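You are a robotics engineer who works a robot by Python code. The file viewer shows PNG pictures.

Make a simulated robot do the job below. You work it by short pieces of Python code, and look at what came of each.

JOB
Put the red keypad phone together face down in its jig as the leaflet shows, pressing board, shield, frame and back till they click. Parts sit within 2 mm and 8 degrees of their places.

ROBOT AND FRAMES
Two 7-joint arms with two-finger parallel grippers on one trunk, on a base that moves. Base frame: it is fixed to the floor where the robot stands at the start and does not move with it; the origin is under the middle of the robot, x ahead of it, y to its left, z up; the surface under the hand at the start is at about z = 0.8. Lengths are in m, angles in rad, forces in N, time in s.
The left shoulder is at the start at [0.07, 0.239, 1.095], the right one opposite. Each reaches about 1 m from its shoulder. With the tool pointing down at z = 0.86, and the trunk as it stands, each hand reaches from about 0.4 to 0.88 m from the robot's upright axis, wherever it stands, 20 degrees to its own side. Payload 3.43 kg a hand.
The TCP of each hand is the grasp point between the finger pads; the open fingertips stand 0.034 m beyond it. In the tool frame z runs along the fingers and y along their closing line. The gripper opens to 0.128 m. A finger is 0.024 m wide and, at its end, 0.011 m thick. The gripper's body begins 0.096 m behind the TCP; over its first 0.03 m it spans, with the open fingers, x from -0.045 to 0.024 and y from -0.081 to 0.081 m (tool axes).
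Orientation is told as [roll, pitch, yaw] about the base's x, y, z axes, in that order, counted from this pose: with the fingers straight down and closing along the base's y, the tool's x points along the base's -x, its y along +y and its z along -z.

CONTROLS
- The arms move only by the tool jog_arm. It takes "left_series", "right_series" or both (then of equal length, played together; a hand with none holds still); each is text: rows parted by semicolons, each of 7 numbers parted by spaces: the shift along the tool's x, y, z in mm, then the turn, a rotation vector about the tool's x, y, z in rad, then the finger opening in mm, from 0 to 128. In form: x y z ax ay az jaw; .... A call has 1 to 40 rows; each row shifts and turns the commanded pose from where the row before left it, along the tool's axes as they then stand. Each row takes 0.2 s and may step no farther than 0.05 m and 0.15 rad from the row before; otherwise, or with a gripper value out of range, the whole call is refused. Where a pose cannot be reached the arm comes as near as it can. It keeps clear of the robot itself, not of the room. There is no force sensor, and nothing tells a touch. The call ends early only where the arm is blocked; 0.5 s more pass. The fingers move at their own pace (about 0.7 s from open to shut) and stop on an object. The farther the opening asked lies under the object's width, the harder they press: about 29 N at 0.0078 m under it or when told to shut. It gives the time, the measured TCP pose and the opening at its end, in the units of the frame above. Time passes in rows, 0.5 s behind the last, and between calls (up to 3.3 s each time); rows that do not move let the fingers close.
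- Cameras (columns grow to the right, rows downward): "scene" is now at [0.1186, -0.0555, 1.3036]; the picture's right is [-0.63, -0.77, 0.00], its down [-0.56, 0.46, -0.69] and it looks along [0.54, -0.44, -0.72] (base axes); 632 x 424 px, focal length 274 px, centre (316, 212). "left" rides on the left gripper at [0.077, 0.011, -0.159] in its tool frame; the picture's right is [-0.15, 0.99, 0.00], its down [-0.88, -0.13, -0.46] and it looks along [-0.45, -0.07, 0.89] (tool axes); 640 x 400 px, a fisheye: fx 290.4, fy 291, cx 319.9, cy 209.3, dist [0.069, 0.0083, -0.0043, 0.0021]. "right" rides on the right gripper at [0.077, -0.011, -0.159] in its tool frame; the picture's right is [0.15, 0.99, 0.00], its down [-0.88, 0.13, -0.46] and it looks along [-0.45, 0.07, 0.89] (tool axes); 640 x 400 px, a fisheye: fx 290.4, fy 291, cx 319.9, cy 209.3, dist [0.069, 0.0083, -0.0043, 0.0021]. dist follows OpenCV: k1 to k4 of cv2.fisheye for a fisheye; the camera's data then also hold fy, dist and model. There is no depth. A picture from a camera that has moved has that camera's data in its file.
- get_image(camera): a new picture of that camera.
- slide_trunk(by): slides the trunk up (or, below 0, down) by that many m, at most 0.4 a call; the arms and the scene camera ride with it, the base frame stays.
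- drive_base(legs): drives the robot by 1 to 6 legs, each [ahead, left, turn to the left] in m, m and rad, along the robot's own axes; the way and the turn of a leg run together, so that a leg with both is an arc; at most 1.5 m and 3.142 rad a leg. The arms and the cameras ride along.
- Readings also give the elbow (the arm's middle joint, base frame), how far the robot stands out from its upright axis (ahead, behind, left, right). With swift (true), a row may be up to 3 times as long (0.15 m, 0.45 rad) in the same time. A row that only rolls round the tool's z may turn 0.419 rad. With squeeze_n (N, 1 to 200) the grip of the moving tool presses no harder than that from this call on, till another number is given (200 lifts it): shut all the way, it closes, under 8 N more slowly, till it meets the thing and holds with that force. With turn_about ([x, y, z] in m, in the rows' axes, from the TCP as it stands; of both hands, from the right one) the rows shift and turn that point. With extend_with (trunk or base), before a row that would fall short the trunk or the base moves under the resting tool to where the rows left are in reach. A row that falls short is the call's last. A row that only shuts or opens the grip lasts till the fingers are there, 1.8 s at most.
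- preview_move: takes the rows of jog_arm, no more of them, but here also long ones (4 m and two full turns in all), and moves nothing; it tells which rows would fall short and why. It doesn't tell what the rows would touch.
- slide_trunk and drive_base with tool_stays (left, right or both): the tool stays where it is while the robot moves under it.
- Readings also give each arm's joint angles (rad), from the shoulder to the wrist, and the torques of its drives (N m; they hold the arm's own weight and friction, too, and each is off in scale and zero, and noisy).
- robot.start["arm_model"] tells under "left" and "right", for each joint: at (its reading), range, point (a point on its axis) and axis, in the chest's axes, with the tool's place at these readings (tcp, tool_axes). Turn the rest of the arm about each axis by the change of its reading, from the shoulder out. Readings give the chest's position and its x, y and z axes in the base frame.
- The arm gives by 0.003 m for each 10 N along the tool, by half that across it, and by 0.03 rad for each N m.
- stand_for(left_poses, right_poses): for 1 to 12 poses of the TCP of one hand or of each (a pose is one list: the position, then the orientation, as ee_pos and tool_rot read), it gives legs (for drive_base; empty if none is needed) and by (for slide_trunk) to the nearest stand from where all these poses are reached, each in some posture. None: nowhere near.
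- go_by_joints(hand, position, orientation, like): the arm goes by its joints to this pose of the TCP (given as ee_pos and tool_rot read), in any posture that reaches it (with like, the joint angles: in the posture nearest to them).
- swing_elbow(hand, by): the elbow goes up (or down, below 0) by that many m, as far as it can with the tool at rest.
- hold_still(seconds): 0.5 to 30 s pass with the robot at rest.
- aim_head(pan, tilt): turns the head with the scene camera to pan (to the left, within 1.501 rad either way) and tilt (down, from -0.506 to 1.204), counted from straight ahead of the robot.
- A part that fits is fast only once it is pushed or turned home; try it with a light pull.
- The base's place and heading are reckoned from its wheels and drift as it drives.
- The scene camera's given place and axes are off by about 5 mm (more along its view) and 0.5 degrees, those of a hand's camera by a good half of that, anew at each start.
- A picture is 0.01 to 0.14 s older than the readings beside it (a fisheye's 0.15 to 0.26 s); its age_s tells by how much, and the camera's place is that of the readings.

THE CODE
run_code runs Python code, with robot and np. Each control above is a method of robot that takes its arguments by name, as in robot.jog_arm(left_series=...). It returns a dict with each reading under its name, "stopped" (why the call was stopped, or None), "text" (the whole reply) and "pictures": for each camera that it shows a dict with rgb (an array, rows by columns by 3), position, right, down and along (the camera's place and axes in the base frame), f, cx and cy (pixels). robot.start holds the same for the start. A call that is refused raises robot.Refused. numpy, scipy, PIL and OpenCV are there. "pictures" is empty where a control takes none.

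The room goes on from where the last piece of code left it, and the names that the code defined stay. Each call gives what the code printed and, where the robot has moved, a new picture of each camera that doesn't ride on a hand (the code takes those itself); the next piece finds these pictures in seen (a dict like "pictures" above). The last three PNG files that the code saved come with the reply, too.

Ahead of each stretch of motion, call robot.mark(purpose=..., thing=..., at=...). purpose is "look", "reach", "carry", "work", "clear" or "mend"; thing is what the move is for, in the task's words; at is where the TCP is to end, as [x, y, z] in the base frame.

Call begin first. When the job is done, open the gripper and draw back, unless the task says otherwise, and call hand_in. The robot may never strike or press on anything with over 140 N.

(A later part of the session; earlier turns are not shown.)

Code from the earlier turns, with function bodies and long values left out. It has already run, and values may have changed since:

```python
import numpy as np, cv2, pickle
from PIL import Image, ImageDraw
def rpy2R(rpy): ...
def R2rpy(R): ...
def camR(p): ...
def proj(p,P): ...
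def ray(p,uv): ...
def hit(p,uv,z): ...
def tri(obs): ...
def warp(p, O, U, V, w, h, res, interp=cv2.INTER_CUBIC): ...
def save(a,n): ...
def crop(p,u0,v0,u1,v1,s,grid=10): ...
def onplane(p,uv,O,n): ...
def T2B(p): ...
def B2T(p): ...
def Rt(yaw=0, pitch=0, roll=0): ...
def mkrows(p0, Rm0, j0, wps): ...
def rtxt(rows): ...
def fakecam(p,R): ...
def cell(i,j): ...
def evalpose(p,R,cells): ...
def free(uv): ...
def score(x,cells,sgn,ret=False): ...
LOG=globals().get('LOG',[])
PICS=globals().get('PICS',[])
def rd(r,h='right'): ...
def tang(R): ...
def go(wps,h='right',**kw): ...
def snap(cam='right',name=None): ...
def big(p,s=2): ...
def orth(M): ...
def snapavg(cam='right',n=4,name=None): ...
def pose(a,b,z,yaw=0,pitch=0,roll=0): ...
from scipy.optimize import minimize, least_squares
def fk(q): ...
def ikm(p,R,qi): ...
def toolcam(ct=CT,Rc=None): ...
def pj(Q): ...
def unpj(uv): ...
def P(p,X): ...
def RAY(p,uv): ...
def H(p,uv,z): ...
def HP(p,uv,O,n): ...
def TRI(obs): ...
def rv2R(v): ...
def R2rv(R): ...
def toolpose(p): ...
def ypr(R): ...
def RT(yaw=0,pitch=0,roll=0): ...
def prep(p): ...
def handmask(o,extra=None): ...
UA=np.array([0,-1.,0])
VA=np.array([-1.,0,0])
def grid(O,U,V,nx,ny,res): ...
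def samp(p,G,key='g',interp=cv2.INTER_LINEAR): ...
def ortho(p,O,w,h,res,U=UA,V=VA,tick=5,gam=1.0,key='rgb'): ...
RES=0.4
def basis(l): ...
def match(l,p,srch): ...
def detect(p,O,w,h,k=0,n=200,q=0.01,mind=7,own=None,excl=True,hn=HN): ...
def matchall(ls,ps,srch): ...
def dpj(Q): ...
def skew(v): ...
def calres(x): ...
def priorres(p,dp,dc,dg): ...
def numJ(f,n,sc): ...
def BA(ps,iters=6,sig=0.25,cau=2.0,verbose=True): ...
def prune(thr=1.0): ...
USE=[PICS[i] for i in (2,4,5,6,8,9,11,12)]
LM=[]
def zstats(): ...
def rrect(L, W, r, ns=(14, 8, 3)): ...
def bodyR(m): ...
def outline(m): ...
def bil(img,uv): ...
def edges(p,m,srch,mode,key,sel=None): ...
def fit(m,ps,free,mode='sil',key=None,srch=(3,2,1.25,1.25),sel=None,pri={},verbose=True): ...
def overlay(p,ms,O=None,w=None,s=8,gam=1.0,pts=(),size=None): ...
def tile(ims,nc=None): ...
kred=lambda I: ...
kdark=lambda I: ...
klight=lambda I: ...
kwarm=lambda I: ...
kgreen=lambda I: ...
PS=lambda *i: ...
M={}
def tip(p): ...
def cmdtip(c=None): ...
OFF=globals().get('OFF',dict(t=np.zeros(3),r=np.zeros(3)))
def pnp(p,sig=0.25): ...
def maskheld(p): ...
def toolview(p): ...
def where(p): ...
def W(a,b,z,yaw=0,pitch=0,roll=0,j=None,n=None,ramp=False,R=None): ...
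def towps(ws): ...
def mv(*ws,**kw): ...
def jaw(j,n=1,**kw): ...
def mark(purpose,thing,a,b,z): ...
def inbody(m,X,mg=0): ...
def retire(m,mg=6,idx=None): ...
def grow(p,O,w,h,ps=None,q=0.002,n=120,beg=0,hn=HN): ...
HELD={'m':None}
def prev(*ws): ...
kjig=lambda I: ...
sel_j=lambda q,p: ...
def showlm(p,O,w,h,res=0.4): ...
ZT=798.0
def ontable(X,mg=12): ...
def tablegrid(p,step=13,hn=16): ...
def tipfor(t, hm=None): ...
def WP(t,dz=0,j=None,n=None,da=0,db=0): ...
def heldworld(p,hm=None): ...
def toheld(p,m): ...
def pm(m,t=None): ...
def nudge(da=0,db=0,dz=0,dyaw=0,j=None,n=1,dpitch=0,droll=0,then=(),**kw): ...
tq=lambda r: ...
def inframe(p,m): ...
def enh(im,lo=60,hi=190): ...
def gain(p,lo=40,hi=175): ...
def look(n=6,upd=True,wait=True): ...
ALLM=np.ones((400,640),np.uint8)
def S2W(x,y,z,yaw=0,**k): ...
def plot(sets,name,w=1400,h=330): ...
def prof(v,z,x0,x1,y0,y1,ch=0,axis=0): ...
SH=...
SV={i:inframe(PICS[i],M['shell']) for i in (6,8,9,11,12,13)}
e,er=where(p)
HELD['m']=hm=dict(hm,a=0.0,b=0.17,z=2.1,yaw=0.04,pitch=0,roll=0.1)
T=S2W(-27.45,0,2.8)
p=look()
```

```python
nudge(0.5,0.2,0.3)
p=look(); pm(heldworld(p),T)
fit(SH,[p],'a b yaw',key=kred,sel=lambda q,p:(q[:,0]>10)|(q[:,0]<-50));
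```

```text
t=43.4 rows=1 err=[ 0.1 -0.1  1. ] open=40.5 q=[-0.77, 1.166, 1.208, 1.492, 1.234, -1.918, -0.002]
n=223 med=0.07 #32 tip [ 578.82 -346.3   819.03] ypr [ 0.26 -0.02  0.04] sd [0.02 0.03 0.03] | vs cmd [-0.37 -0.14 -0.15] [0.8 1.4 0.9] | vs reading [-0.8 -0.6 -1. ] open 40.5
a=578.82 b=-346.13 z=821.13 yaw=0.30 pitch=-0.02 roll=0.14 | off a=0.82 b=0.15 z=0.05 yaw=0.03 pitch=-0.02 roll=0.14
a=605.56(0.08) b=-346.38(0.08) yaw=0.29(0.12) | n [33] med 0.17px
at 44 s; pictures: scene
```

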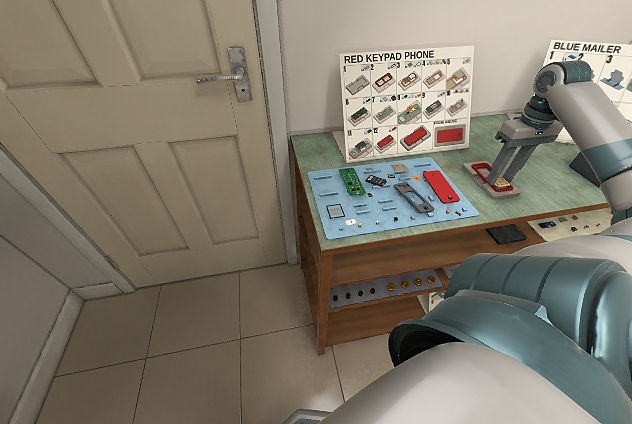

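```python
nudge(-0.55,-0.1,0)
p=look(); pm(heldworld(p),T)
jaw(0)
p=look(); pm(heldworld(p),T)
for l in LOG[-4:]: print(l[4]['chest position'],l[4]['robot x, y, heading'],l[4]['trunk travel left (down, up)'])
```

```text
t=44.4 rows=1 err=[0.9 0.6 1.6] open=40.5 q=[-0.77, 1.164, 1.21, 1.496, 1.234, -1.922, 0.0]
n=226 med=0.06 #33 tip [ 578.22 -346.19  819.73] ypr [ 0.27 -0.05  0.03] sd [0.02 0.03 0.03] | vs cmd [-0.42  0.06  0.54] [0.6 0.8 1.1] | vs reading [-1.5 -0.4 -1.2] open 40.5
a=578.22 b=-346.03 z=821.83 yaw=0.31 pitch=-0.05 roll=0.13 | off a=0.23 b=0.26 z=0.75 yaw=0.04 pitch=-0.05 roll=0.13
t=45.1 open=40.5 stopped=None
n=222 med=0.06 #34 tip [ 578.13 -346.23  819.61] ypr [ 0.27 -0.03  0.04] sd [0.02 0.03 0.03] | vs cmd [-0.51  0.03  0.43] [0.7 1.2 1. ] | vs reading [-1.5 -0.4 -1.2] open 40.5
a=578.13 b=-346.06 z=821.71 yaw=0.31 pitch=-0.03 roll=0.14 | off a=0.13 b=0.23 z=0.63 yaw=0.04 pitch=-0.03 roll=0.14
[0.0768, 0.2521, 1.0942] [0.0705, 0.2519, 0.085] [-0.572, 0.368]
[0.0768, 0.2522, 1.0942] [0.0705, 0.2519, 0.085] [-0.572, 0.368]
[0.0768, 0.252, 1.0942] [0.0705, 0.2519, 0.085] [-0.572, 0.368]
[0.0768, 0.2521, 1.0942] [0.0705, 0.2519, 0.085] [-0.572, 0.368]
at 46 s; pictures: scene
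```

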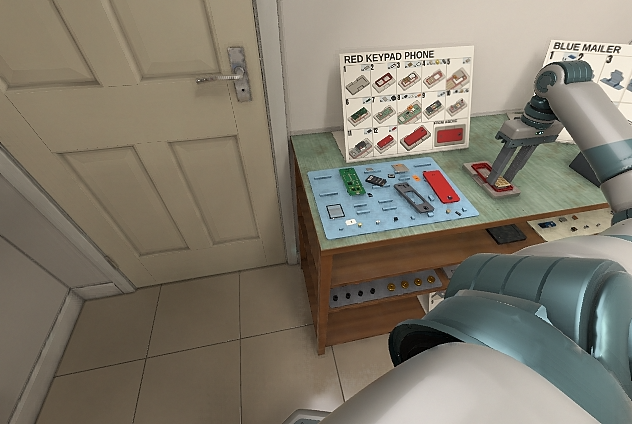

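```python
for q in PS(29,30,31,32,33,34):
    s=fit(dict(SH,ns=(40,16,5)),[q],'a b yaw',key=kred,sel=lambda q,p:(q[:,0]>12)|(q[:,0]<-44),verbose=False)
    k=fit(dict(heldworld(q),ns=(20,16,2)),[dict(q,mask=ALLM)],'a b yaw',key=klight,verbose=False)
    c=(np.array([k['a'],k['b'],k['z']])-[s['a'],s['b'],s['z']])@bodyR(s); print(q['idx'],np.round([s['a'],s['b'],s['yaw']],2),c.round(2),round(k['yaw']-s['yaw'],2))
```

```text
29 [ 6.0555e+02 -3.4609e+02  2.9000e-01] [-26.87  -1.25  10.99] 0.04
30 [ 6.0557e+02 -3.4613e+02  2.3000e-01] [-27.9    0.57   2.53] 0.15
31 [ 6.0548e+02 -3.4641e+02  4.0000e-01] [-27.82  -0.1    2.4 ] 0.0
32 [ 6.0558e+02 -3.4643e+02  3.9000e-01] [-26.6    0.45   2.85] -0.04
33 [ 6.0559e+02 -3.4642e+02  3.9000e-01] [-27.27   0.55   3.55] -0.01
34 [ 6.0559e+02 -3.4642e+02  4.1000e-01] [-27.31   0.53   3.43] -0.03
at 46 s; pictures: none, as the robot has not moved
```

```python
def shellnow(p,sel=lambda q,p:(q[:,0]>12)|(q[:,0]<-44),verbose=False):
    global SH
    SH=fit(dict(SH,ns=(40,16,5)),[p],'a b yaw',key=kred,sel=sel,verbose=verbose); return SH
def rel(k,s=None):
    s=s or SH; c=(np.array([k['a'],k['b'],k['z']])-[s['a'],s['b'],s['z']])@bodyR(s)
    print('in shell frame',c.round(2),'yaw',round((k['yaw']-s['yaw']+180)%360-180,2),'pitch',round(k.get('pitch',0),2),'roll',round(k.get('roll',0),2)); return c
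nudge(-0.15,-0.45,-0.2)
p=look(); shellnow(p); k=fit(dict(heldworld(p),ns=(20,16,2)),[dict(p,mask=ALLM)],'a b yaw',key=klight,verbose=False); rel(k)
```

```text
t=46.3 rows=1 err=[-0.1  0.6  2. ] open=40.5 q=[-0.77, 1.164, 1.21, 1.492, 1.232, -1.92, -0.003]
n=223 med=0.06 #35 tip [ 578.15 -347.38  819.15] ypr [ 0.27 -0.04  0.03] sd [0.02 0.03 0.03] | vs cmd [-0.35 -0.67  0.16] [0.6 1.2 1.1] | vs reading [-0.1 -0.8 -1.4] open 40.5
in shell frame [-27.38  -0.63   2.97] yaw 0.02 pitch -0.04 roll 0.13
at 47 s; pictures: scene
```

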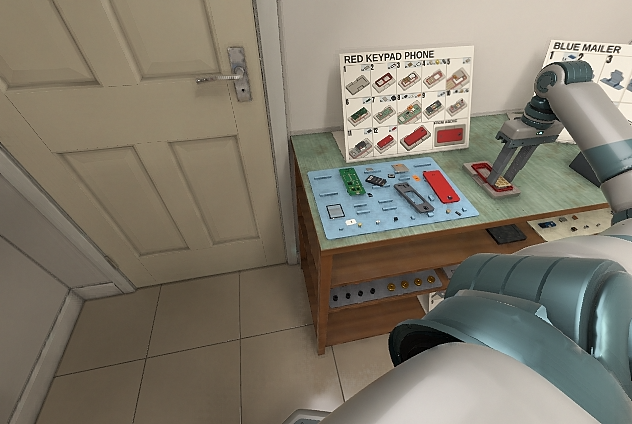

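```python
nudge(0,0.55,0,n=7)
p=look(); shellnow(p); k=fit(dict(heldworld(p),ns=(20,16,2)),[dict(p,mask=ALLM)],'a b yaw',key=klight,verbose=False); rel(k)
```

```text
t=48.4 rows=7 err=[0.  0.9 1.3] open=40.5 q=[-0.77, 1.164, 1.21, 1.496, 1.234, -1.922, 0.0]
n=219 med=0.06 #36 tip [ 578.36 -345.97  819.54] ypr [ 0.28 -0.03  0.03] sd [0.02 0.03 0.03] | vs cmd [-0.13  0.19  0.55] [0.7 1.2 1.2] | vs reading [ 0.  -0.  -0.5] open 40.5
in shell frame [-27.05   0.78   3.36] yaw -0.01 pitch -0.03 roll 0.13
at 49 s; pictures: scene
```

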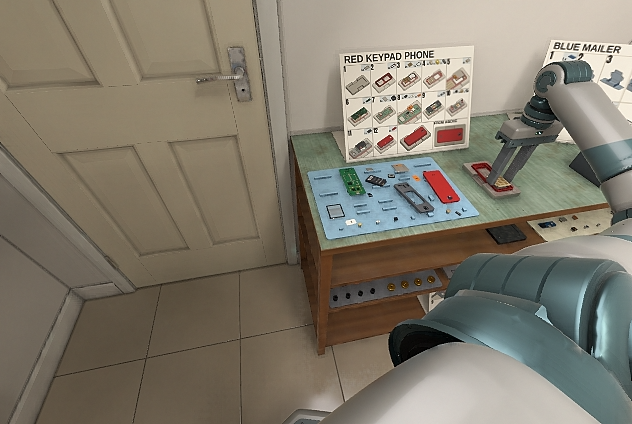

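```python
lib9=r'''
ERR=globals().get('ERR',[])
def errof(p):
    t,R=tip(p); ct,cR=cmdtip(p['cmd']['right']); return t-ct,R2rv(R@cR.T)
def meanoff(ids):
    e=[errof(PICS[i]) for i in ids]; OFF['t']=np.mean([x[0] for x in e],0); OFF['r']=e[-1][1]
def servo(Tf,ids,tol=(0.3,0.3),zr=(-0.6,0.9),n=6,upd=None,tolr=0.5):
    # Tf() gives the wanted tip pose; aim by the mean miss of the pictures ids, look, and stop when it is close enough
    for k in range(n+1):
        p=PICS[-1]
        if upd: upd(p)
        x,R=Tf(); t,Rt_=tip(p); d=t-x; dr=np.degrees(R2rv(Rt_@R.T)); print('   miss',d.round(2),'deg',dr.round(2))
        if abs(d[0])<tol[0] and abs(d[1])<tol[1] and zr[0]<d[2]<zr[1] and np.abs(dr).max()<tolr: return True
        if k==n: return False
        meanoff(ids)
        if np.abs(dr).max()<tolr*0.7: R=rv2R(OFF['r'])@cmdtip()[1]
        mv(W(*x,R=R)); q=look(upd=False); ids.append(q['idx'])
'''
open('lib9.py','w').write(lib9); exec(lib9)
HELD['m']=dict(hm,a=0.1,b=0.15)
ids=[30,31,32,33,35,36]
ok=servo(lambda:tipfor(S2W(-27.45,0,3.1)),ids,upd=shellnow,n=5); p=PICS[-1]
k=fit(dict(heldworld(p),ns=(20,16,2)),[dict(p,mask=ALLM)],'a b yaw',key=klight,verbose=False); rel(k); print(ok)
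```

```text
miss [0.34 0.81 0.26] deg [ 0.13 -0.03 -0.07]
t=49.8 rows=1 err=[-0.8 -0.1  1.3] open=40.5 q=[-0.77, 1.164, 1.211, 1.496, 1.232, -1.923, -0.003]
n=220 med=0.06 #37 tip [ 577.61 -347.    819.61] ypr [ 0.28 -0.04  0.03] sd [0.02 0.03 0.03] | vs cmd [-0.93 -0.39  0.43] [0.5 1.  1.2] | vs reading [ 0.2  0.3 -0.8] open 40.5
   miss [-0.42 -0.27  0.33] deg [ 0.13 -0.04 -0.06]
t=50.6 rows=1 err=[-1.  -0.2  1.3] open=40.5 q=[-0.77, 1.162, 1.211, 1.496, 1.232, -1.923, -0.003]
n=219 med=0.06 #38 tip [ 577.54 -346.99  819.53] ypr [ 0.27 -0.04  0.04] sd [0.02 0.03 0.03] | vs cmd [-1.07 -0.47  0.39] [0.8 1.1 1.1] | vs reading [ 0.1  0.3 -0.9] open 40.5
   miss [-0.5  -0.28  0.25] deg [ 0.14 -0.04 -0.04]
t=51.4 rows=1 err=[-1.1 -0.2  1.3] open=40.5 q=[-0.77, 1.162, 1.211, 1.496, 1.232, -1.923, -0.003]
n=219 med=0.07 #39 tip [ 577.58 -346.99  819.56] ypr [ 0.27 -0.04  0.04] sd [0.02 0.03 0.03] | vs cmd [-1.11 -0.51  0.45] [0.7 1.1 1.2] | vs reading [ 0.1  0.3 -0.9] open 40.5
   miss [-0.47 -0.27  0.27] deg [ 0.14 -0.04 -0.05]
t=52.2 rows=1 err=[-1.1 -0.2  1.3] open=40.5 q=[-0.77, 1.162, 1.211, 1.496, 1.232, -1.923, -0.003]
n=220 med=0.07 #40 tip [ 577.58 -346.98  819.56] ypr [ 0.27 -0.04  0.04] sd [0.02 0.03 0.03] | vs cmd [-1.16 -0.53  0.49] [0.7 1.1 1.1] | vs reading [ 0.1  0.3 -0.9] open 40.5
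   miss [-0.45 -0.27  0.28] deg [ 0.14 -0.04 -0.06]
t=53.0 rows=1 err=[-1.1 -0.3  1.4] open=40.5 q=[-0.77, 1.162, 1.211, 1.496, 1.232, -1.923, -0.003]
n=217 med=0.06 #41 tip [ 577.57 -346.98  819.56] ypr [ 0.27 -0.04  0.04] sd [0.02 0.03 0.03] | vs cmd [-1.2  -0.57  0.51] [0.7 1.1 1.1] | vs reading [ 0.1  0.3 -0.9] open 40.5
   miss [-0.49 -0.26  0.28] deg [ 0.14 -0.04 -0.05]
in shell frame [-28.05  -0.25   3.38] yaw 0.07 pitch -0.04 roll 0.14
False
at 54 s; pictures: scene
```

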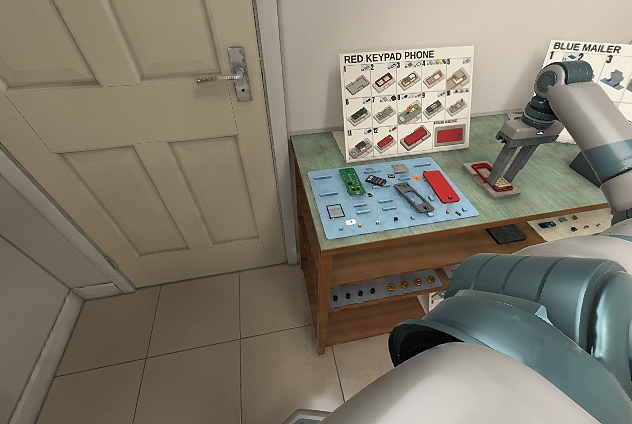

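```python
ids=[30,31,32,33,35,36,37]
meanoff(ids); x,R=tipfor(S2W(-27.45,0,3.1)); R=rv2R(OFF['r'])@cmdtip()[1]
mv(W(*(x+[0,0,1.2]),R=R),W(*x,R=R))
p=look(upd=False); shellnow(p); print(cmdtip()[0]); k=fit(dict(heldworld(p),ns=(20,16,2)),[dict(p,mask=ALLM)],'a b yaw',key=klight,verbose=False); rel(k)
```

```text
t=54.1 rows=2 err=[-0.3  0.4  3.5] open=40.5 q=[-0.768, 1.164, 1.211, 1.496, 1.234, -1.925, 0.0]
n=220 med=0.07 #42 tip [ 578.04 -346.1   820.13] ypr [ 0.27 -0.03  0.03] sd [0.02 0.03 0.03] | vs cmd [-0.6   0.42  1.  ] [0.5 1.2 1.1] | vs reading [-0.1  0.1 -1.3] open 40.5
[ 578.63728416 -346.51398966  819.13326801]
in shell frame [-27.46   0.66   3.95] yaw -0.06 pitch -0.03 roll 0.13
at 55 s; pictures: scene
```

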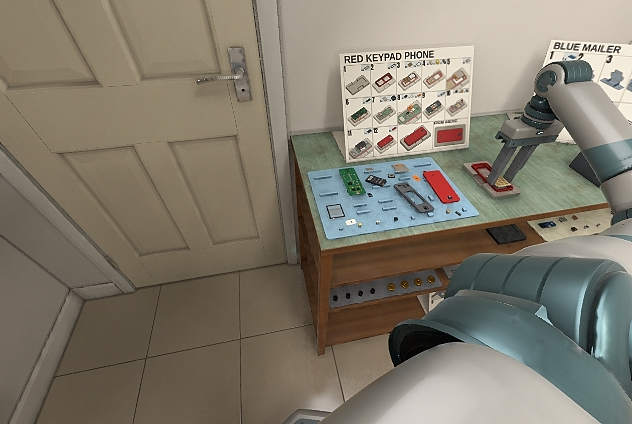

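```python
def relheld(p,key=klight,free='a b yaw',**k):
    m=fit(dict(heldworld(p),ns=(20,16,2),**k),[dict(p,mask=ALLM)],free,key=key,verbose=False); return rel(m)
nudge(0,-0.35,-0.3)
p=look(upd=False); shellnow(p); print(cmdtip()[0]); relheld(p)
```

```text
t=55.2 rows=1 err=[-0.7 -0.2  1.5] open=40.5 q=[-0.768, 1.164, 1.211, 1.492, 1.232, -1.923, -0.003]
n=225 med=0.06 #43 tip [ 577.97 -347.27  819.61] ypr [ 0.27 -0.05  0.04] sd [0.02 0.03 0.03] | vs cmd [-0.67 -0.41  0.77] [0.7 1.  1.1] | vs reading [-0.2 -0.6 -0.4] open 40.5
[ 578.63728416 -346.86398966  818.83326801]
in shell frame [-27.54  -0.51   3.43] yaw -0.05 pitch -0.05 roll 0.14
at 56 s; pictures: scene
```

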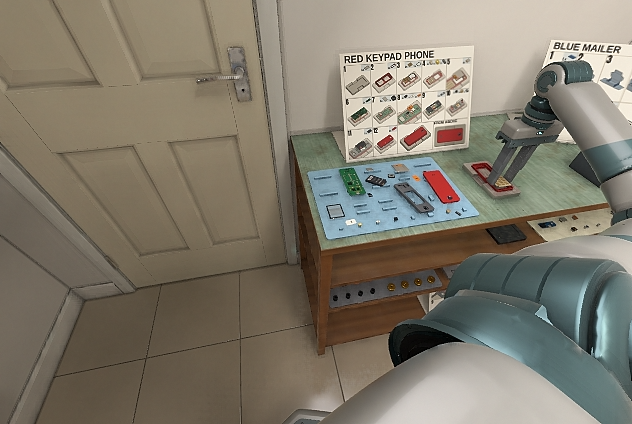

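```python
nudge(0,0.35,0,dpitch=-0.26)
p=look(upd=False); shellnow(p); print(cmdtip()[0]); relheld(p)
```

```text
t=56.3 rows=1 err=[-0.3 -0.   1.8] open=40.5 q=[-0.768, 1.164, 1.21, 1.494, 1.232, -1.923, -0.002]
n=221 med=0.06 #44 tip [ 578.38 -346.42  820.11] ypr [ 0.27 -0.03  0.03] sd [0.02 0.03 0.03] | vs cmd [-0.26  0.1   1.28] [0.7 5.7 1.1] | vs reading [-0.2  0.5 -0.9] open 40.5
[ 578.63728416 -346.51398966  818.83326801]
in shell frame [-27.06   0.36   3.93] yaw -0.06 pitch -0.03 roll 0.13
at 57 s; pictures: scene
```

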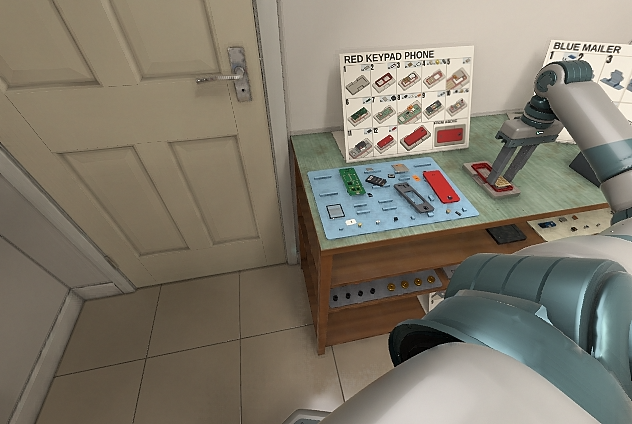

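```python
nudge(-0.2,-0.15,-0.5,dpitch=0.26)
p=look(upd=False); shellnow(p); print(cmdtip()[0]); c=relheld(p)
```

```text
t=57.2 rows=1 err=[-0.7  0.2  2.4] open=40.5 q=[-0.768, 1.164, 1.211, 1.496, 1.232, -1.923, -0.002]
n=220 med=0.06 #45 tip [ 577.65 -346.37  819.74] ypr [ 0.27 -0.05  0.03] sd [0.02 0.03 0.03] | vs cmd [-0.78  0.3   1.4 ] [0.6 0.9 1.1] | vs reading [-0.5 -0.9 -1.1] open 40.5
[ 578.43728416 -346.66398966  818.33326801]
in shell frame [-27.99   0.42   3.56] yaw -0.04 pitch -0.05 roll 0.13
at 58 s; pictures: scene
```

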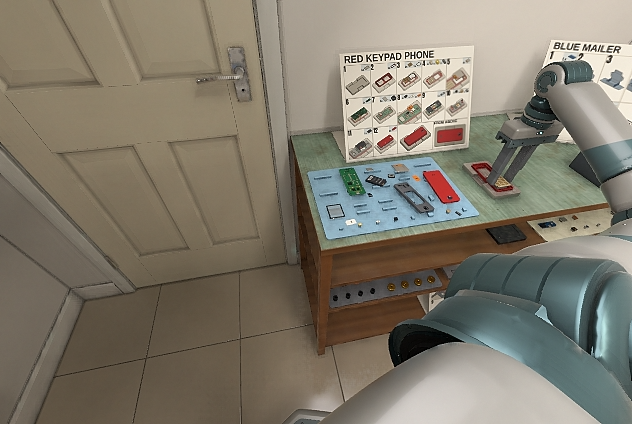

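```python
nudge(0.25,-0.3,0)
p=look(upd=False); shellnow(p); print(cmdtip()[0]); c=relheld(p)
if abs(c[0]+27.45)<0.42 and abs(c[1])<0.42:
    mark("clear","keypad",578,-346,835)
    jaw(46); HELD['m']=None
    p=look(upd=False); shellnow(p)
    k=fit(dict(M['keypad'],**S2W(-27.45,0,-4.5)),[dict(p,mask=ALLM)],'a b z yaw',key=klight); rel(k)
    save(overlay(p,[k],w=45,size=900),'a.png')
```

```text
t=58.0 rows=1 err=[-0.6  1.5  1.6] open=40.5 q=[-0.768, 1.162, 1.21, 1.496, 1.232, -1.923, -0.002]
n=224 med=0.06 #46 tip [ 577.81 -346.53  819.19] ypr [ 0.27 -0.03  0.04] sd [0.02 0.03 0.03] | vs cmd [-0.87  0.44  0.85] [0.7 1.3 1.1] | vs reading [-0.5 -0.9 -1.2] open 40.5
[ 578.68728416 -346.96398966  818.33326801]
in shell frame [-27.79   0.24   3.01] yaw -0.0 pitch -0.03 roll 0.14
t=59.1 open=45.6 stopped=None
n=208 med=0.07 #47 tip [ 578.05 -346.68  818.76] ypr [0.27 0.05 0.06] sd [0.02 0.03 0.03] | vs cmd [-0.63  0.28  0.42] [1.2 2.6 1.2] | vs reading [-0.6  0.1 -0.7] open 45.6
a=578.55(0.15) b=-346.45(0.06) z=810.79(0.36) yaw=0.37(0.23) | n [54] med 0.22px
in shell frame [-27.04   0.15  -7.49] yaw -0.01 pitch 0 roll 0
at 60 s; pictures: scene, a.png
```

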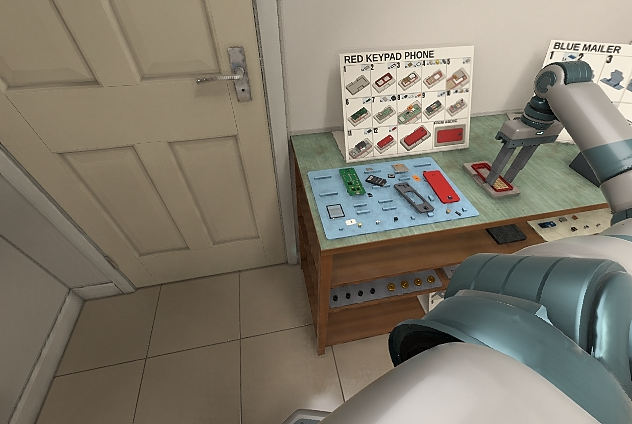

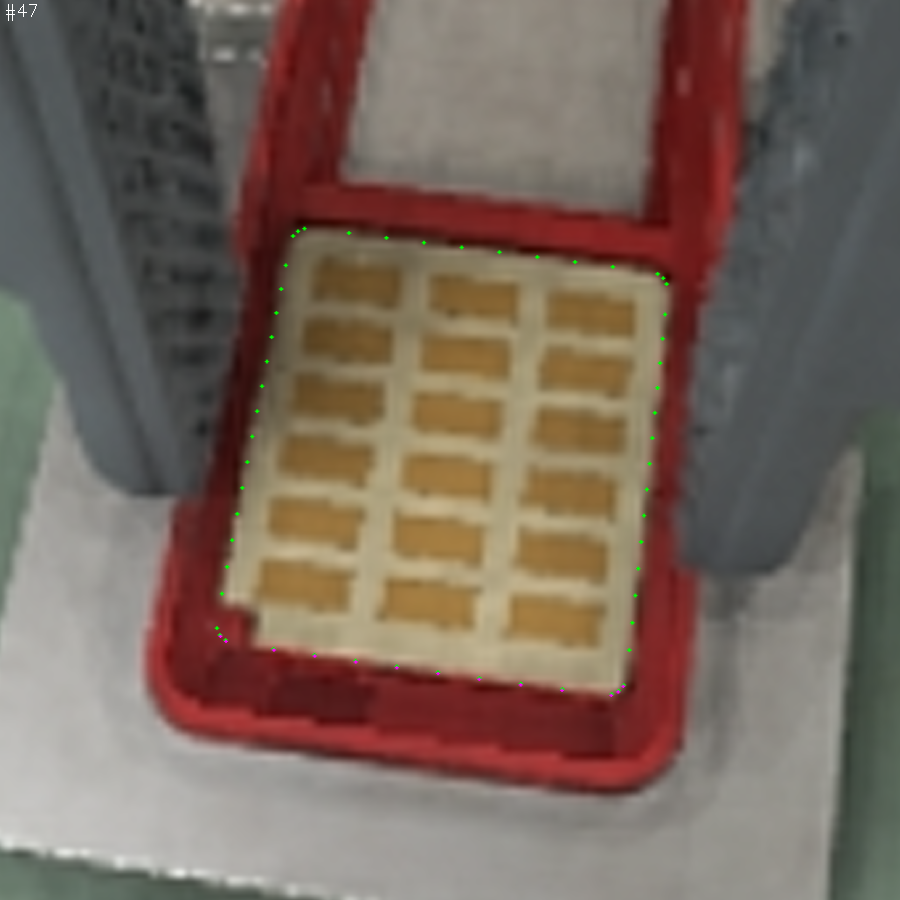

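```python
lib10=r'''
def track(pr,mr,ps,m0,free='a b z yaw pitch roll',mg=1.5,res=0.5,blur=0.8,region=None):
    # pose of a flat textured top in the pictures ps, from its look in picture pr at pose mr
    xs=np.arange(-mr['L']/2+mg,mr['L']/2-mg,res); ys=np.arange(-mr['W']/2+mg,mr['W']/2-mg,res)
    G=np.stack(np.broadcast_arrays(xs[:,None],ys[None,:],0.),-1)
    def im(p,m,b):
        I=samp(p,G@bodyR(m).T+[m['a'],m['b'],m['z']],interp=cv2.INTER_CUBIC); I=cv2.GaussianBlur(I,(0,0),b)-cv2.GaussianBlur(I,(0,0),10); return I/I.std()
    free=free.split(); x0=np.array([m0.get(k,0) for k in free]); x=np.zeros(len(free))
    for b in (2.0,blur):
        T=im(pr,mr,b); f=lambda x:np.concatenate([(im(p,dict(m0,**dict(zip(free,x0+x))),b)-T).ravel() for p in ps])
        for it in range(8):
            r=f(x); Jm=np.array([(f(x+np.eye(len(x))[i]*.15)-f(x-np.eye(len(x))[i]*.15))/.3 for i in range(len(x))]).T
            w=1/(1+(r/0.6)**2); x=x-np.linalg.solve(Jm.T@(Jm*w[:,None])+np.eye(len(x))*.5,Jm.T@(r*w))
    m=dict(m0,**dict(zip(free,x0+x))); print('track rms',round(f(x).std(),2),end=' '); pm(m); return m
'''
open('lib10.py','w').write(lib10); exec(lib10)
kh=heldworld(PICS[46],dict(hm,a=0.1,b=0.15))
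k2=track(PICS[46],kh,[p],dict(k,z=813)); rel(k2)
m=M['window']=fit(M['window'],PS(8,9,11,15,26,27,28),'a b z h L W yaw',key=kdark)
save(tile([ortho(PICS[i],np.array([561,123,809.6]),60,60,0.12) for i in (8,9,15,27,13,10 if False else 11)],3),'a.png')
save(tile([ortho(PICS[i],np.array([600,-20,809.6]),70,130,0.14) for i in (8,15,27)],3),'b.png')
```

```text
track rms 0.44 a=578.47 b=-346.51 z=810.53 yaw=0.23 pitch=-0.77 roll=-0.56 
in shell frame [-27.12   0.1   -7.75] yaw -0.15 pitch -0.77 roll -0.56
a=561.40(0.03) b=123.38(0.04) z=811.08(0.12) h=-0.22(0.17) L=46.34(0.06) W=38.37(0.09) yaw=0.24(0.09) | n [56, 56, 56, 56, 38, 38, 39] med 0.09px
at 60 s; pictures: a.png, b.png
```

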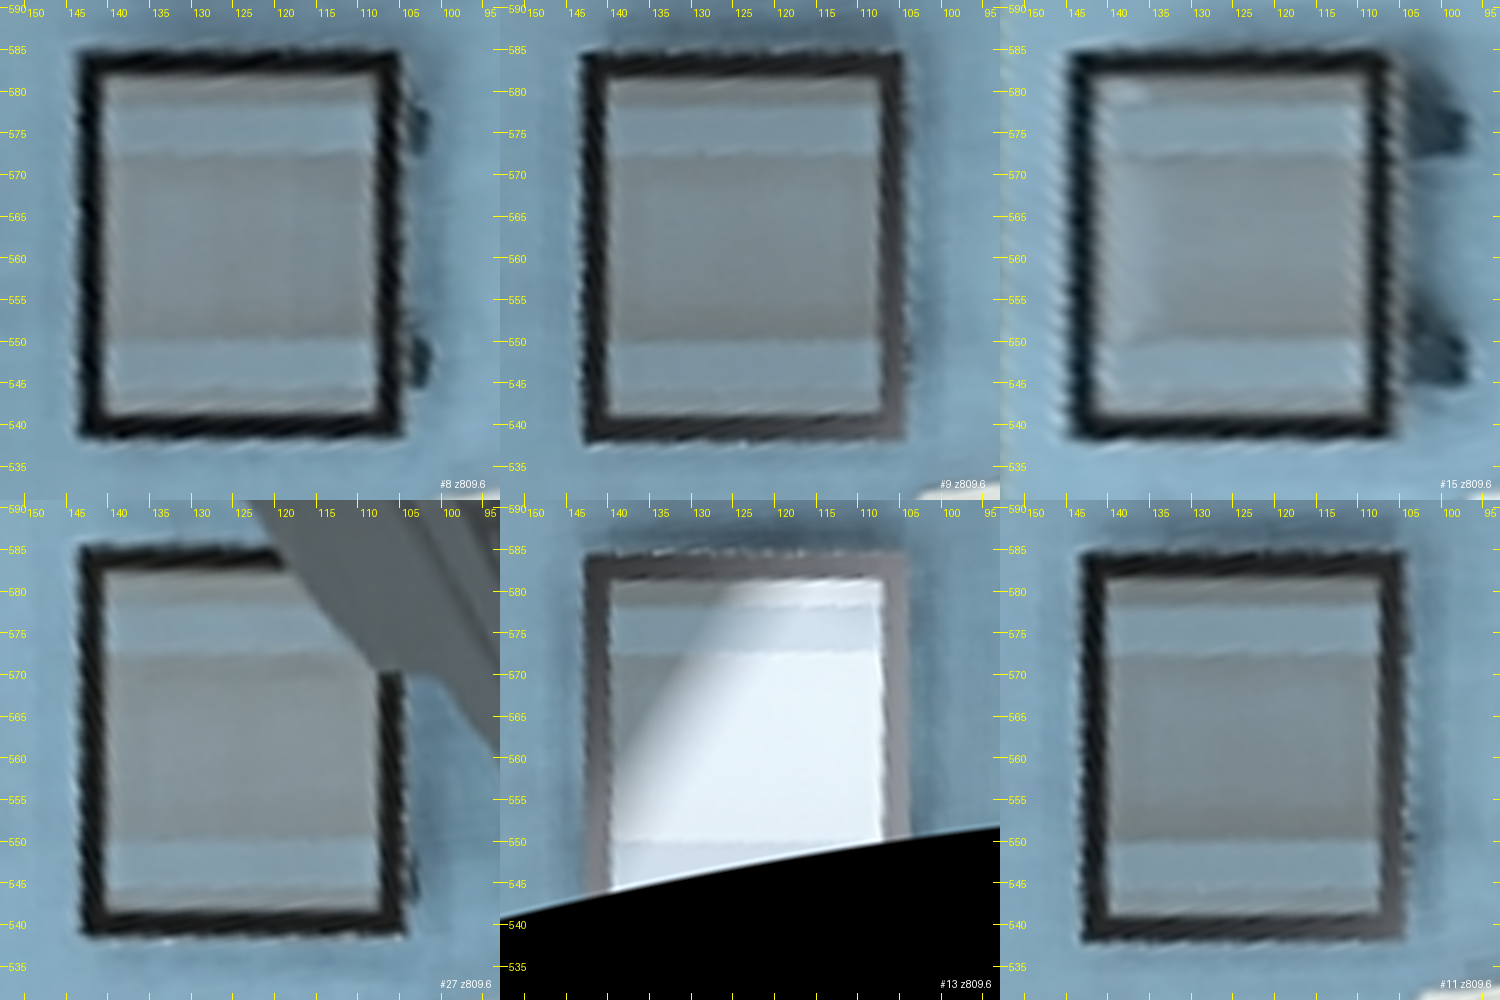

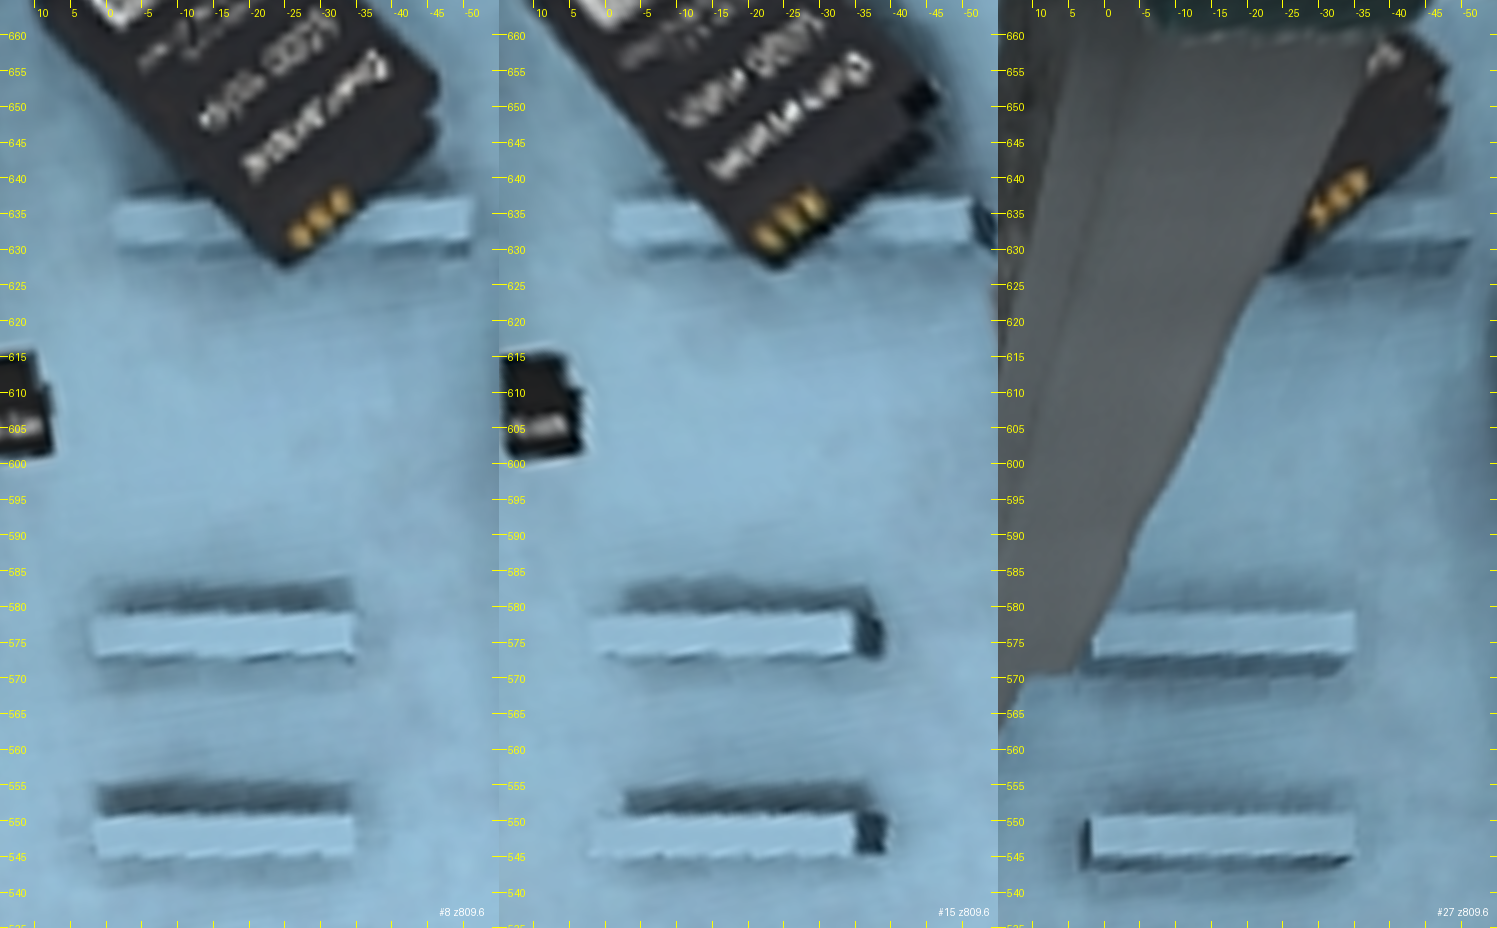

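```python
JOFF=dict(t=np.array([-0.55,-0.1,0.5]),r=OFF['r'].copy())
e,er=errof(PICS[47]); JOFF['r']=er
m=M['window']=dict(m,h=1.2)
t0,_=tip(PICS[47])
e,er=errof(PICS[27]); OFF['t']=e; OFF['r']=er
mark("reach","window",m['a'],m['b'],809.8)
mv(W(t0[0],t0[1],832,0.25,j=46,n=1),W(576,-310,844,0.25,n=1),W(563,95,842,0.25,n=9),W(m['a'],m['b'],819,0.25,n=2))
p=look()
save(big(p),'a.png')
```

```text
t=63.1 rows=14 err=[0.7 1.5 1.3] open=45.6 q=[-0.855, 1.963, 0.684, 2.19, 1.663, -1.25, 1.367]
n=88 med=0.24 #48 tip [561.83 124.67 817.69] ypr [0.21 0.24 0.25] sd [0.07 0.05 0.17] | vs cmd [ 0.11  1.49 -0.16] [-1.6  4.4 -1.5] | vs reading [-0.6  0.4 -0.8] open 45.6
at 64 s; pictures: scene, a.png
```

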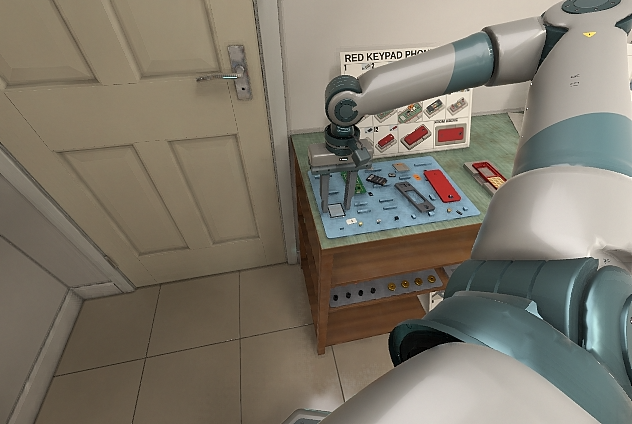

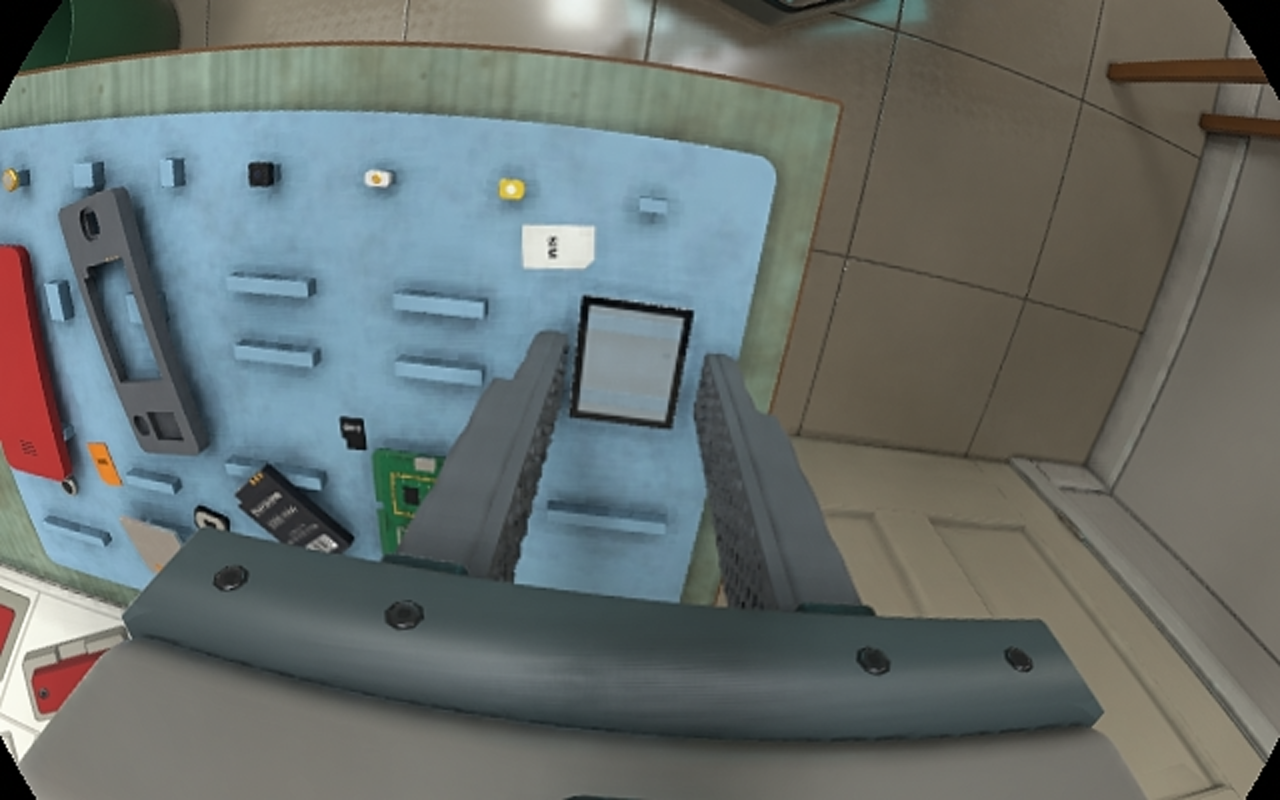

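```python
def addflat(p,pts,z,pl,hn):
    new=[]
    for a,b in pts:
        X=np.array([a,b,z]); uv=P(p,X)
        if not(8<uv[0]<632 and 8<uv[1]<392) or np.linalg.norm(X-p['C'])>300: continue
        G=grid(X,UA,VA,13,13,(2*hn*RES+3)/12)
        if samp(p,G,'mask',cv2.INTER_NEAREST).min()==0: continue
        c=samp(p,G,'rgb').astype(float).reshape(-1,3); g=c.mean(1)
        if g.std()/g.mean()>0.06 or (c/g[:,None]).std(0).max()>0.025: continue
        if pl=='M' and c[:,2].mean()<c[:,0].mean()+20: continue
        if any(l.get('pl')==pl and abs(l['X'][0]-a)<6 and abs(l['X'][1]-b)<6 and len(l['obs'])>2 for l in LM): continue
        new.append(dict(X=X.copy(),X0=X.copy(),k=0,ref=p['idx'],obs={p['idx']:uv},beg=0,end=10**6,own=None,hn=hn,pl=pl))
    LM.extend(new); return new
KEY=[q for q in USE if q['idx'] not in (18,20,21,31,32,33,34,35,36,37,38,39,40,41,42,43,44,45)]; USE[:]=KEY
strip=[(476,b) for b in range(-230,175,9)]+[(a,170) for a in range(485,760,10)]+[(756,b) for b in range(-230,175,10)]
matp=[(a,b) for a in range(494,738,11) for b in range(-228,154,11)]
for i in (48,27,13,15):
    n=addflat(PICS[i],strip,ZT,'T',11); n2=addflat(PICS[i],matp,802.,'M',14); print(i,len(n),matchall(n,USE,1.6),len(n2),matchall(n2,USE,1.6))
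n=grow(p,[580,0,809],330,200,n=100,q=0.003,beg=29)
BA(USE,5); prune(0.8); BA(USE,3)
X=np.array([l['X'] for l in LM if l.get('pl')=='M' and len(l['obs'])>=4 and l.get('sd',9)<0.5]); print(len(X),np.percentile(X[:,2],[10,25,50,75,90]))
A=np.c_[X[:,0]-600,X[:,1],np.ones(len(X))]; print(least_squares(lambda c:A@c-X[:,2],[0,0,802],loss='cauchy',f_scale=.2).x)
e,er=where(p)
m=M['window']=fit(dict(M['window'],h=0),PS(8,9,11,15,26,27,28,48),'a b z L W yaw',key=kdark)
```

```text
48 6 33 96 202
27 5 47 49 111
13 6 20 36 62
15 4 33 36 104
BA pics 24 pts 959 obs 5925 med 0.088 >1px 0.01 | t [  76.39   -8.25 -151.02] sd [0.39 0.24 0.78] rot [ 2.8 -1.5 -0.4] gap 1.29 g [ 1.   3.6 -0.2] [-0.2 -0.2  3.1] h [-0.72  0.05  1.66]
BA pics 24 pts 954 obs 5836 med 0.086 >1px 0.00 | t [  76.39   -8.25 -151.01] sd [0.39 0.24 0.78] rot [ 2.8 -1.6 -0.4] gap 1.29 g [ 1.   3.6 -0.2] [-0.2 -0.2  3.1] h [-0.72  0.09  1.66]
52 [802.66333418 802.75074583 802.8504921  802.98601729 803.05776786]
[ 3.67028117e-04 -2.73925790e-04  8.02859267e+02]
#48 tip [561.92 124.67 817.76] ypr [0.21 0.27 0.29] sd [0.07 0.05 0.17] | vs cmd [ 0.2   1.49 -0.09] [-0.9  4.9 -1.5] | vs reading [-0.5  0.4 -0.7] open 45.6
a=561.52(0.03) b=123.34(0.03) z=811.00(0.06) L=46.32(0.05) W=38.29(0.04) yaw=0.27(0.08) | n [56, 56, 56, 56, 38, 38, 39, 56] med 0.10px
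at 64 s; pictures: none, as the robot has not moved
```

```python
src=open('lib4.py').read()
src=src.replace("X0[pl,2]=ZT\n","X0[pl,2]=ZT\n    pl=np.array([l.get('pl')=='M' for l in ls]); W0[pl,2]=1/0.05**2; X0[pl,2]=ZM\n")
open('lib4.py','w').write(src); exec(src); ZM=802.86
BA(USE,3); prune(0.8)
e,er=where(p); OFF['t']=e*[1,.8,1]+[0,0,0.3]; OFF['r']=er
mv(W(m['a'],m['b'],809.6,m['yaw'],j=43,n=2))
p=look(); hm0=toheld(p,dict(m,h=1.2)); pm(hm0)
```

```text
BA pics 24 pts 954 obs 5836 med 0.087 >1px 0.00 | t [  76.4    -8.25 -151.01] sd [0.39 0.24 0.78] rot [ 2.8 -1.6 -0.4] gap 1.29 g [ 1.   3.6 -0.2] [-0.2 -0.2  3.1] h [-0.7   0.13  1.6 ]
#48 tip [561.92 124.69 817.82] ypr [0.21 0.27 0.29] sd [0.07 0.05 0.17] | vs cmd [ 0.2   1.51 -0.03] [-0.9  4.9 -1.5] | vs reading [-0.5  0.4 -0.6] open 45.6
t=64.7 rows=2 err=[0.1 0.9 1.4] open=43.7 q=[-0.866, 1.96, 0.674, 2.196, 1.637, -1.234, 1.375]
n=145 med=0.26 #49 tip [562.05 122.74 809.8 ] ypr [ 0.2  -0.15  0.2 ] sd [0.04 0.03 0.11] | vs cmd [0.73 0.61 0.46] [ 2.6  2.3 -2.7] | vs reading [ 0.5  0.2 -1.2] open 43.7
a=-0.53 b=0.60 z=1.20 yaw=0.07 pitch=0.15 roll=-0.20
at 65 s; pictures: scene
```

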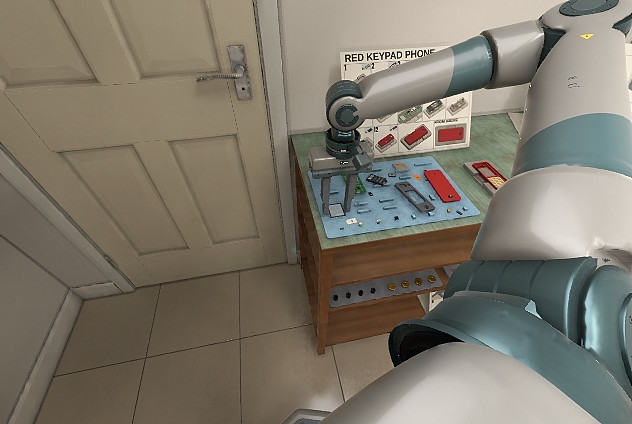

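```python
jaw(0,squeeze_n=5)
retire(m); HELD['m']=dict(hm0,b=0.15)
p=look()
hm=fit(dict(HELD['m'],h=0),[toolview(p)],'a b yaw',key=kdark); fit(hm,[toolview(p)],'a b z yaw',key=kdark)
save(overlay(toolview(p),hm,w=40,size=900),'a.png')
```

```text
t=66.2 open=38.4 stopped=None
n=143 med=0.23 #50 tip [561.97 122.6  809.53] ypr [ 0.22  0.13 -0.01] sd [0.04 0.03 0.12] | vs cmd [0.64 0.47 0.2 ] [-1.1  7.2 -2.4] | vs reading [ 0.1 -0.3 -0.3] open 38.4
a=-0.38(0.07) b=0.22(0.05) yaw=-0.44(0.19) | n [56] med 0.20px
a=-0.65(0.13) b=0.17(0.05) z=1.95(0.31) yaw=-0.52(0.19) | n [56] med 0.15px
at 67 s; pictures: scene, a.png
```

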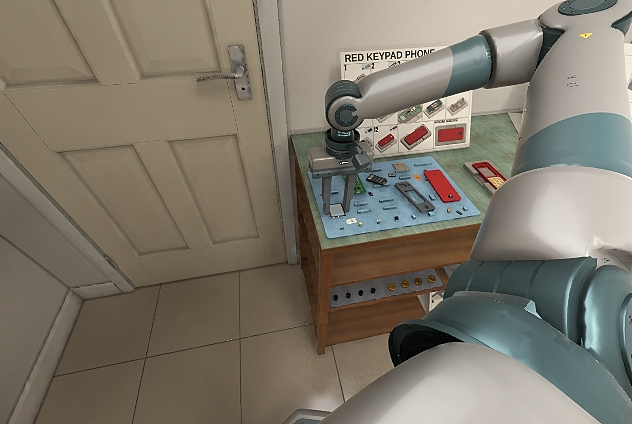

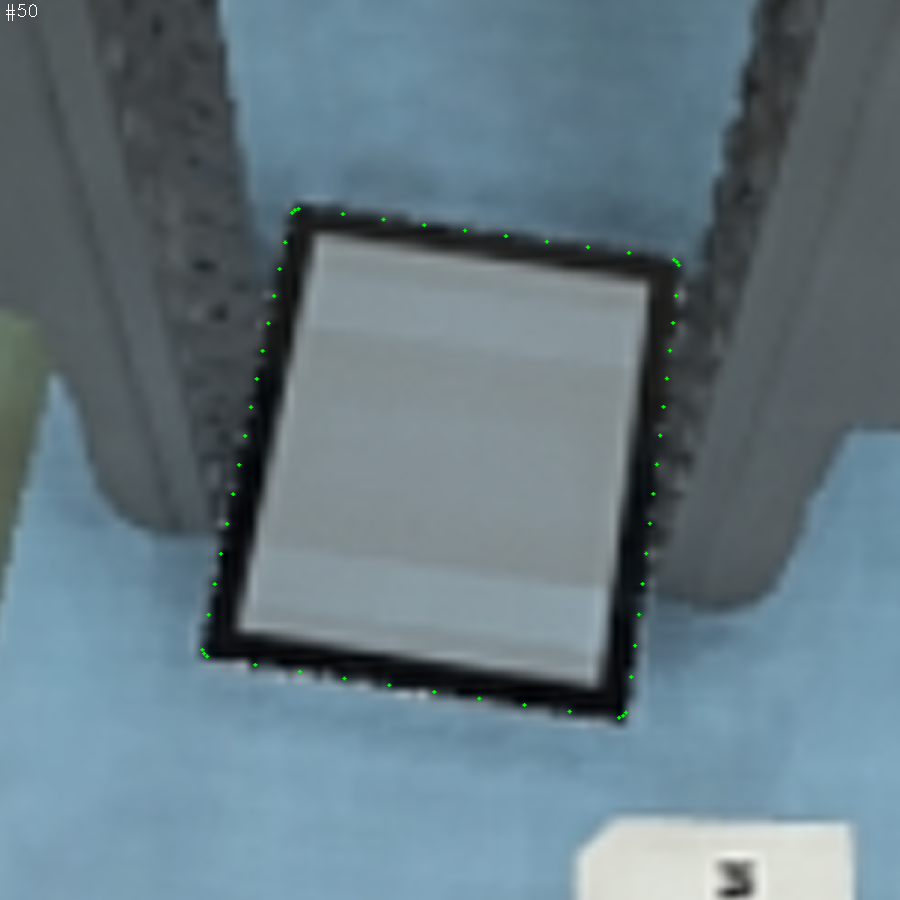

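```python
HELD['m']=hm=dict(hm,a=-0.5,b=0.2,z=1.5,yaw=-0.2,pitch=0,roll=0)
T=S2W(23.75,0,2.5)
t0,_=tip(p)
OFF.update(t=JOFF['t'].copy(),r=JOFF['r'].copy())
mark("carry","window",T['a'],T['b'],819.3)
mv(W(t0[0]-1,t0[1],828,0.3,n=1),W(566,90,842,0.3,n=1),WP(T,dz=20,db=30,n=9),WP(T,dz=5,n=2))
p=look()
selends=lambda q,p:(q[:,0]<5)|(q[:,0]>52)
shellnow(p,selends,True)
hm1=fit(dict(hm,ns=(20,16,2)),[toolview(p)],'a b yaw',key=kdark)
relheld(p,key=kdark)
save(overlay(p,[heldworld(p),dict(SH,col=(0,0,255),ns=(14,8,3))],w=70,size=1000,gam=.8),'a.png')
```

```text
t=70.0 rows=14 err=[-1.2 -1.   4.6] open=38.4 q=[-0.74, 1.3, 1.094, 1.323, 1.286, -1.836, -0.019]
n=254 med=0.08 #51 tip [ 629.07 -346.62  826.04] ypr [ 0.25  0.12 -0.  ] sd [0.02 0.03 0.03] | vs cmd [-1.32 -0.26  2.26] [ 1.1  4.7 -4.7] | vs reading [ 0.1  0.8 -1.2] open 38.4
a=605.65(0.04) b=-346.45(0.05) yaw=0.37(0.09) | n [87] med 0.07px
a=-0.31(0.06) b=0.10(0.05) yaw=-0.60(0.20) | n [67] med 0.24px
in shell frame [23.12 -0.22  9.26] yaw -0.71 pitch 0.12 roll -0.0
at 71 s; pictures: scene, a.png
```

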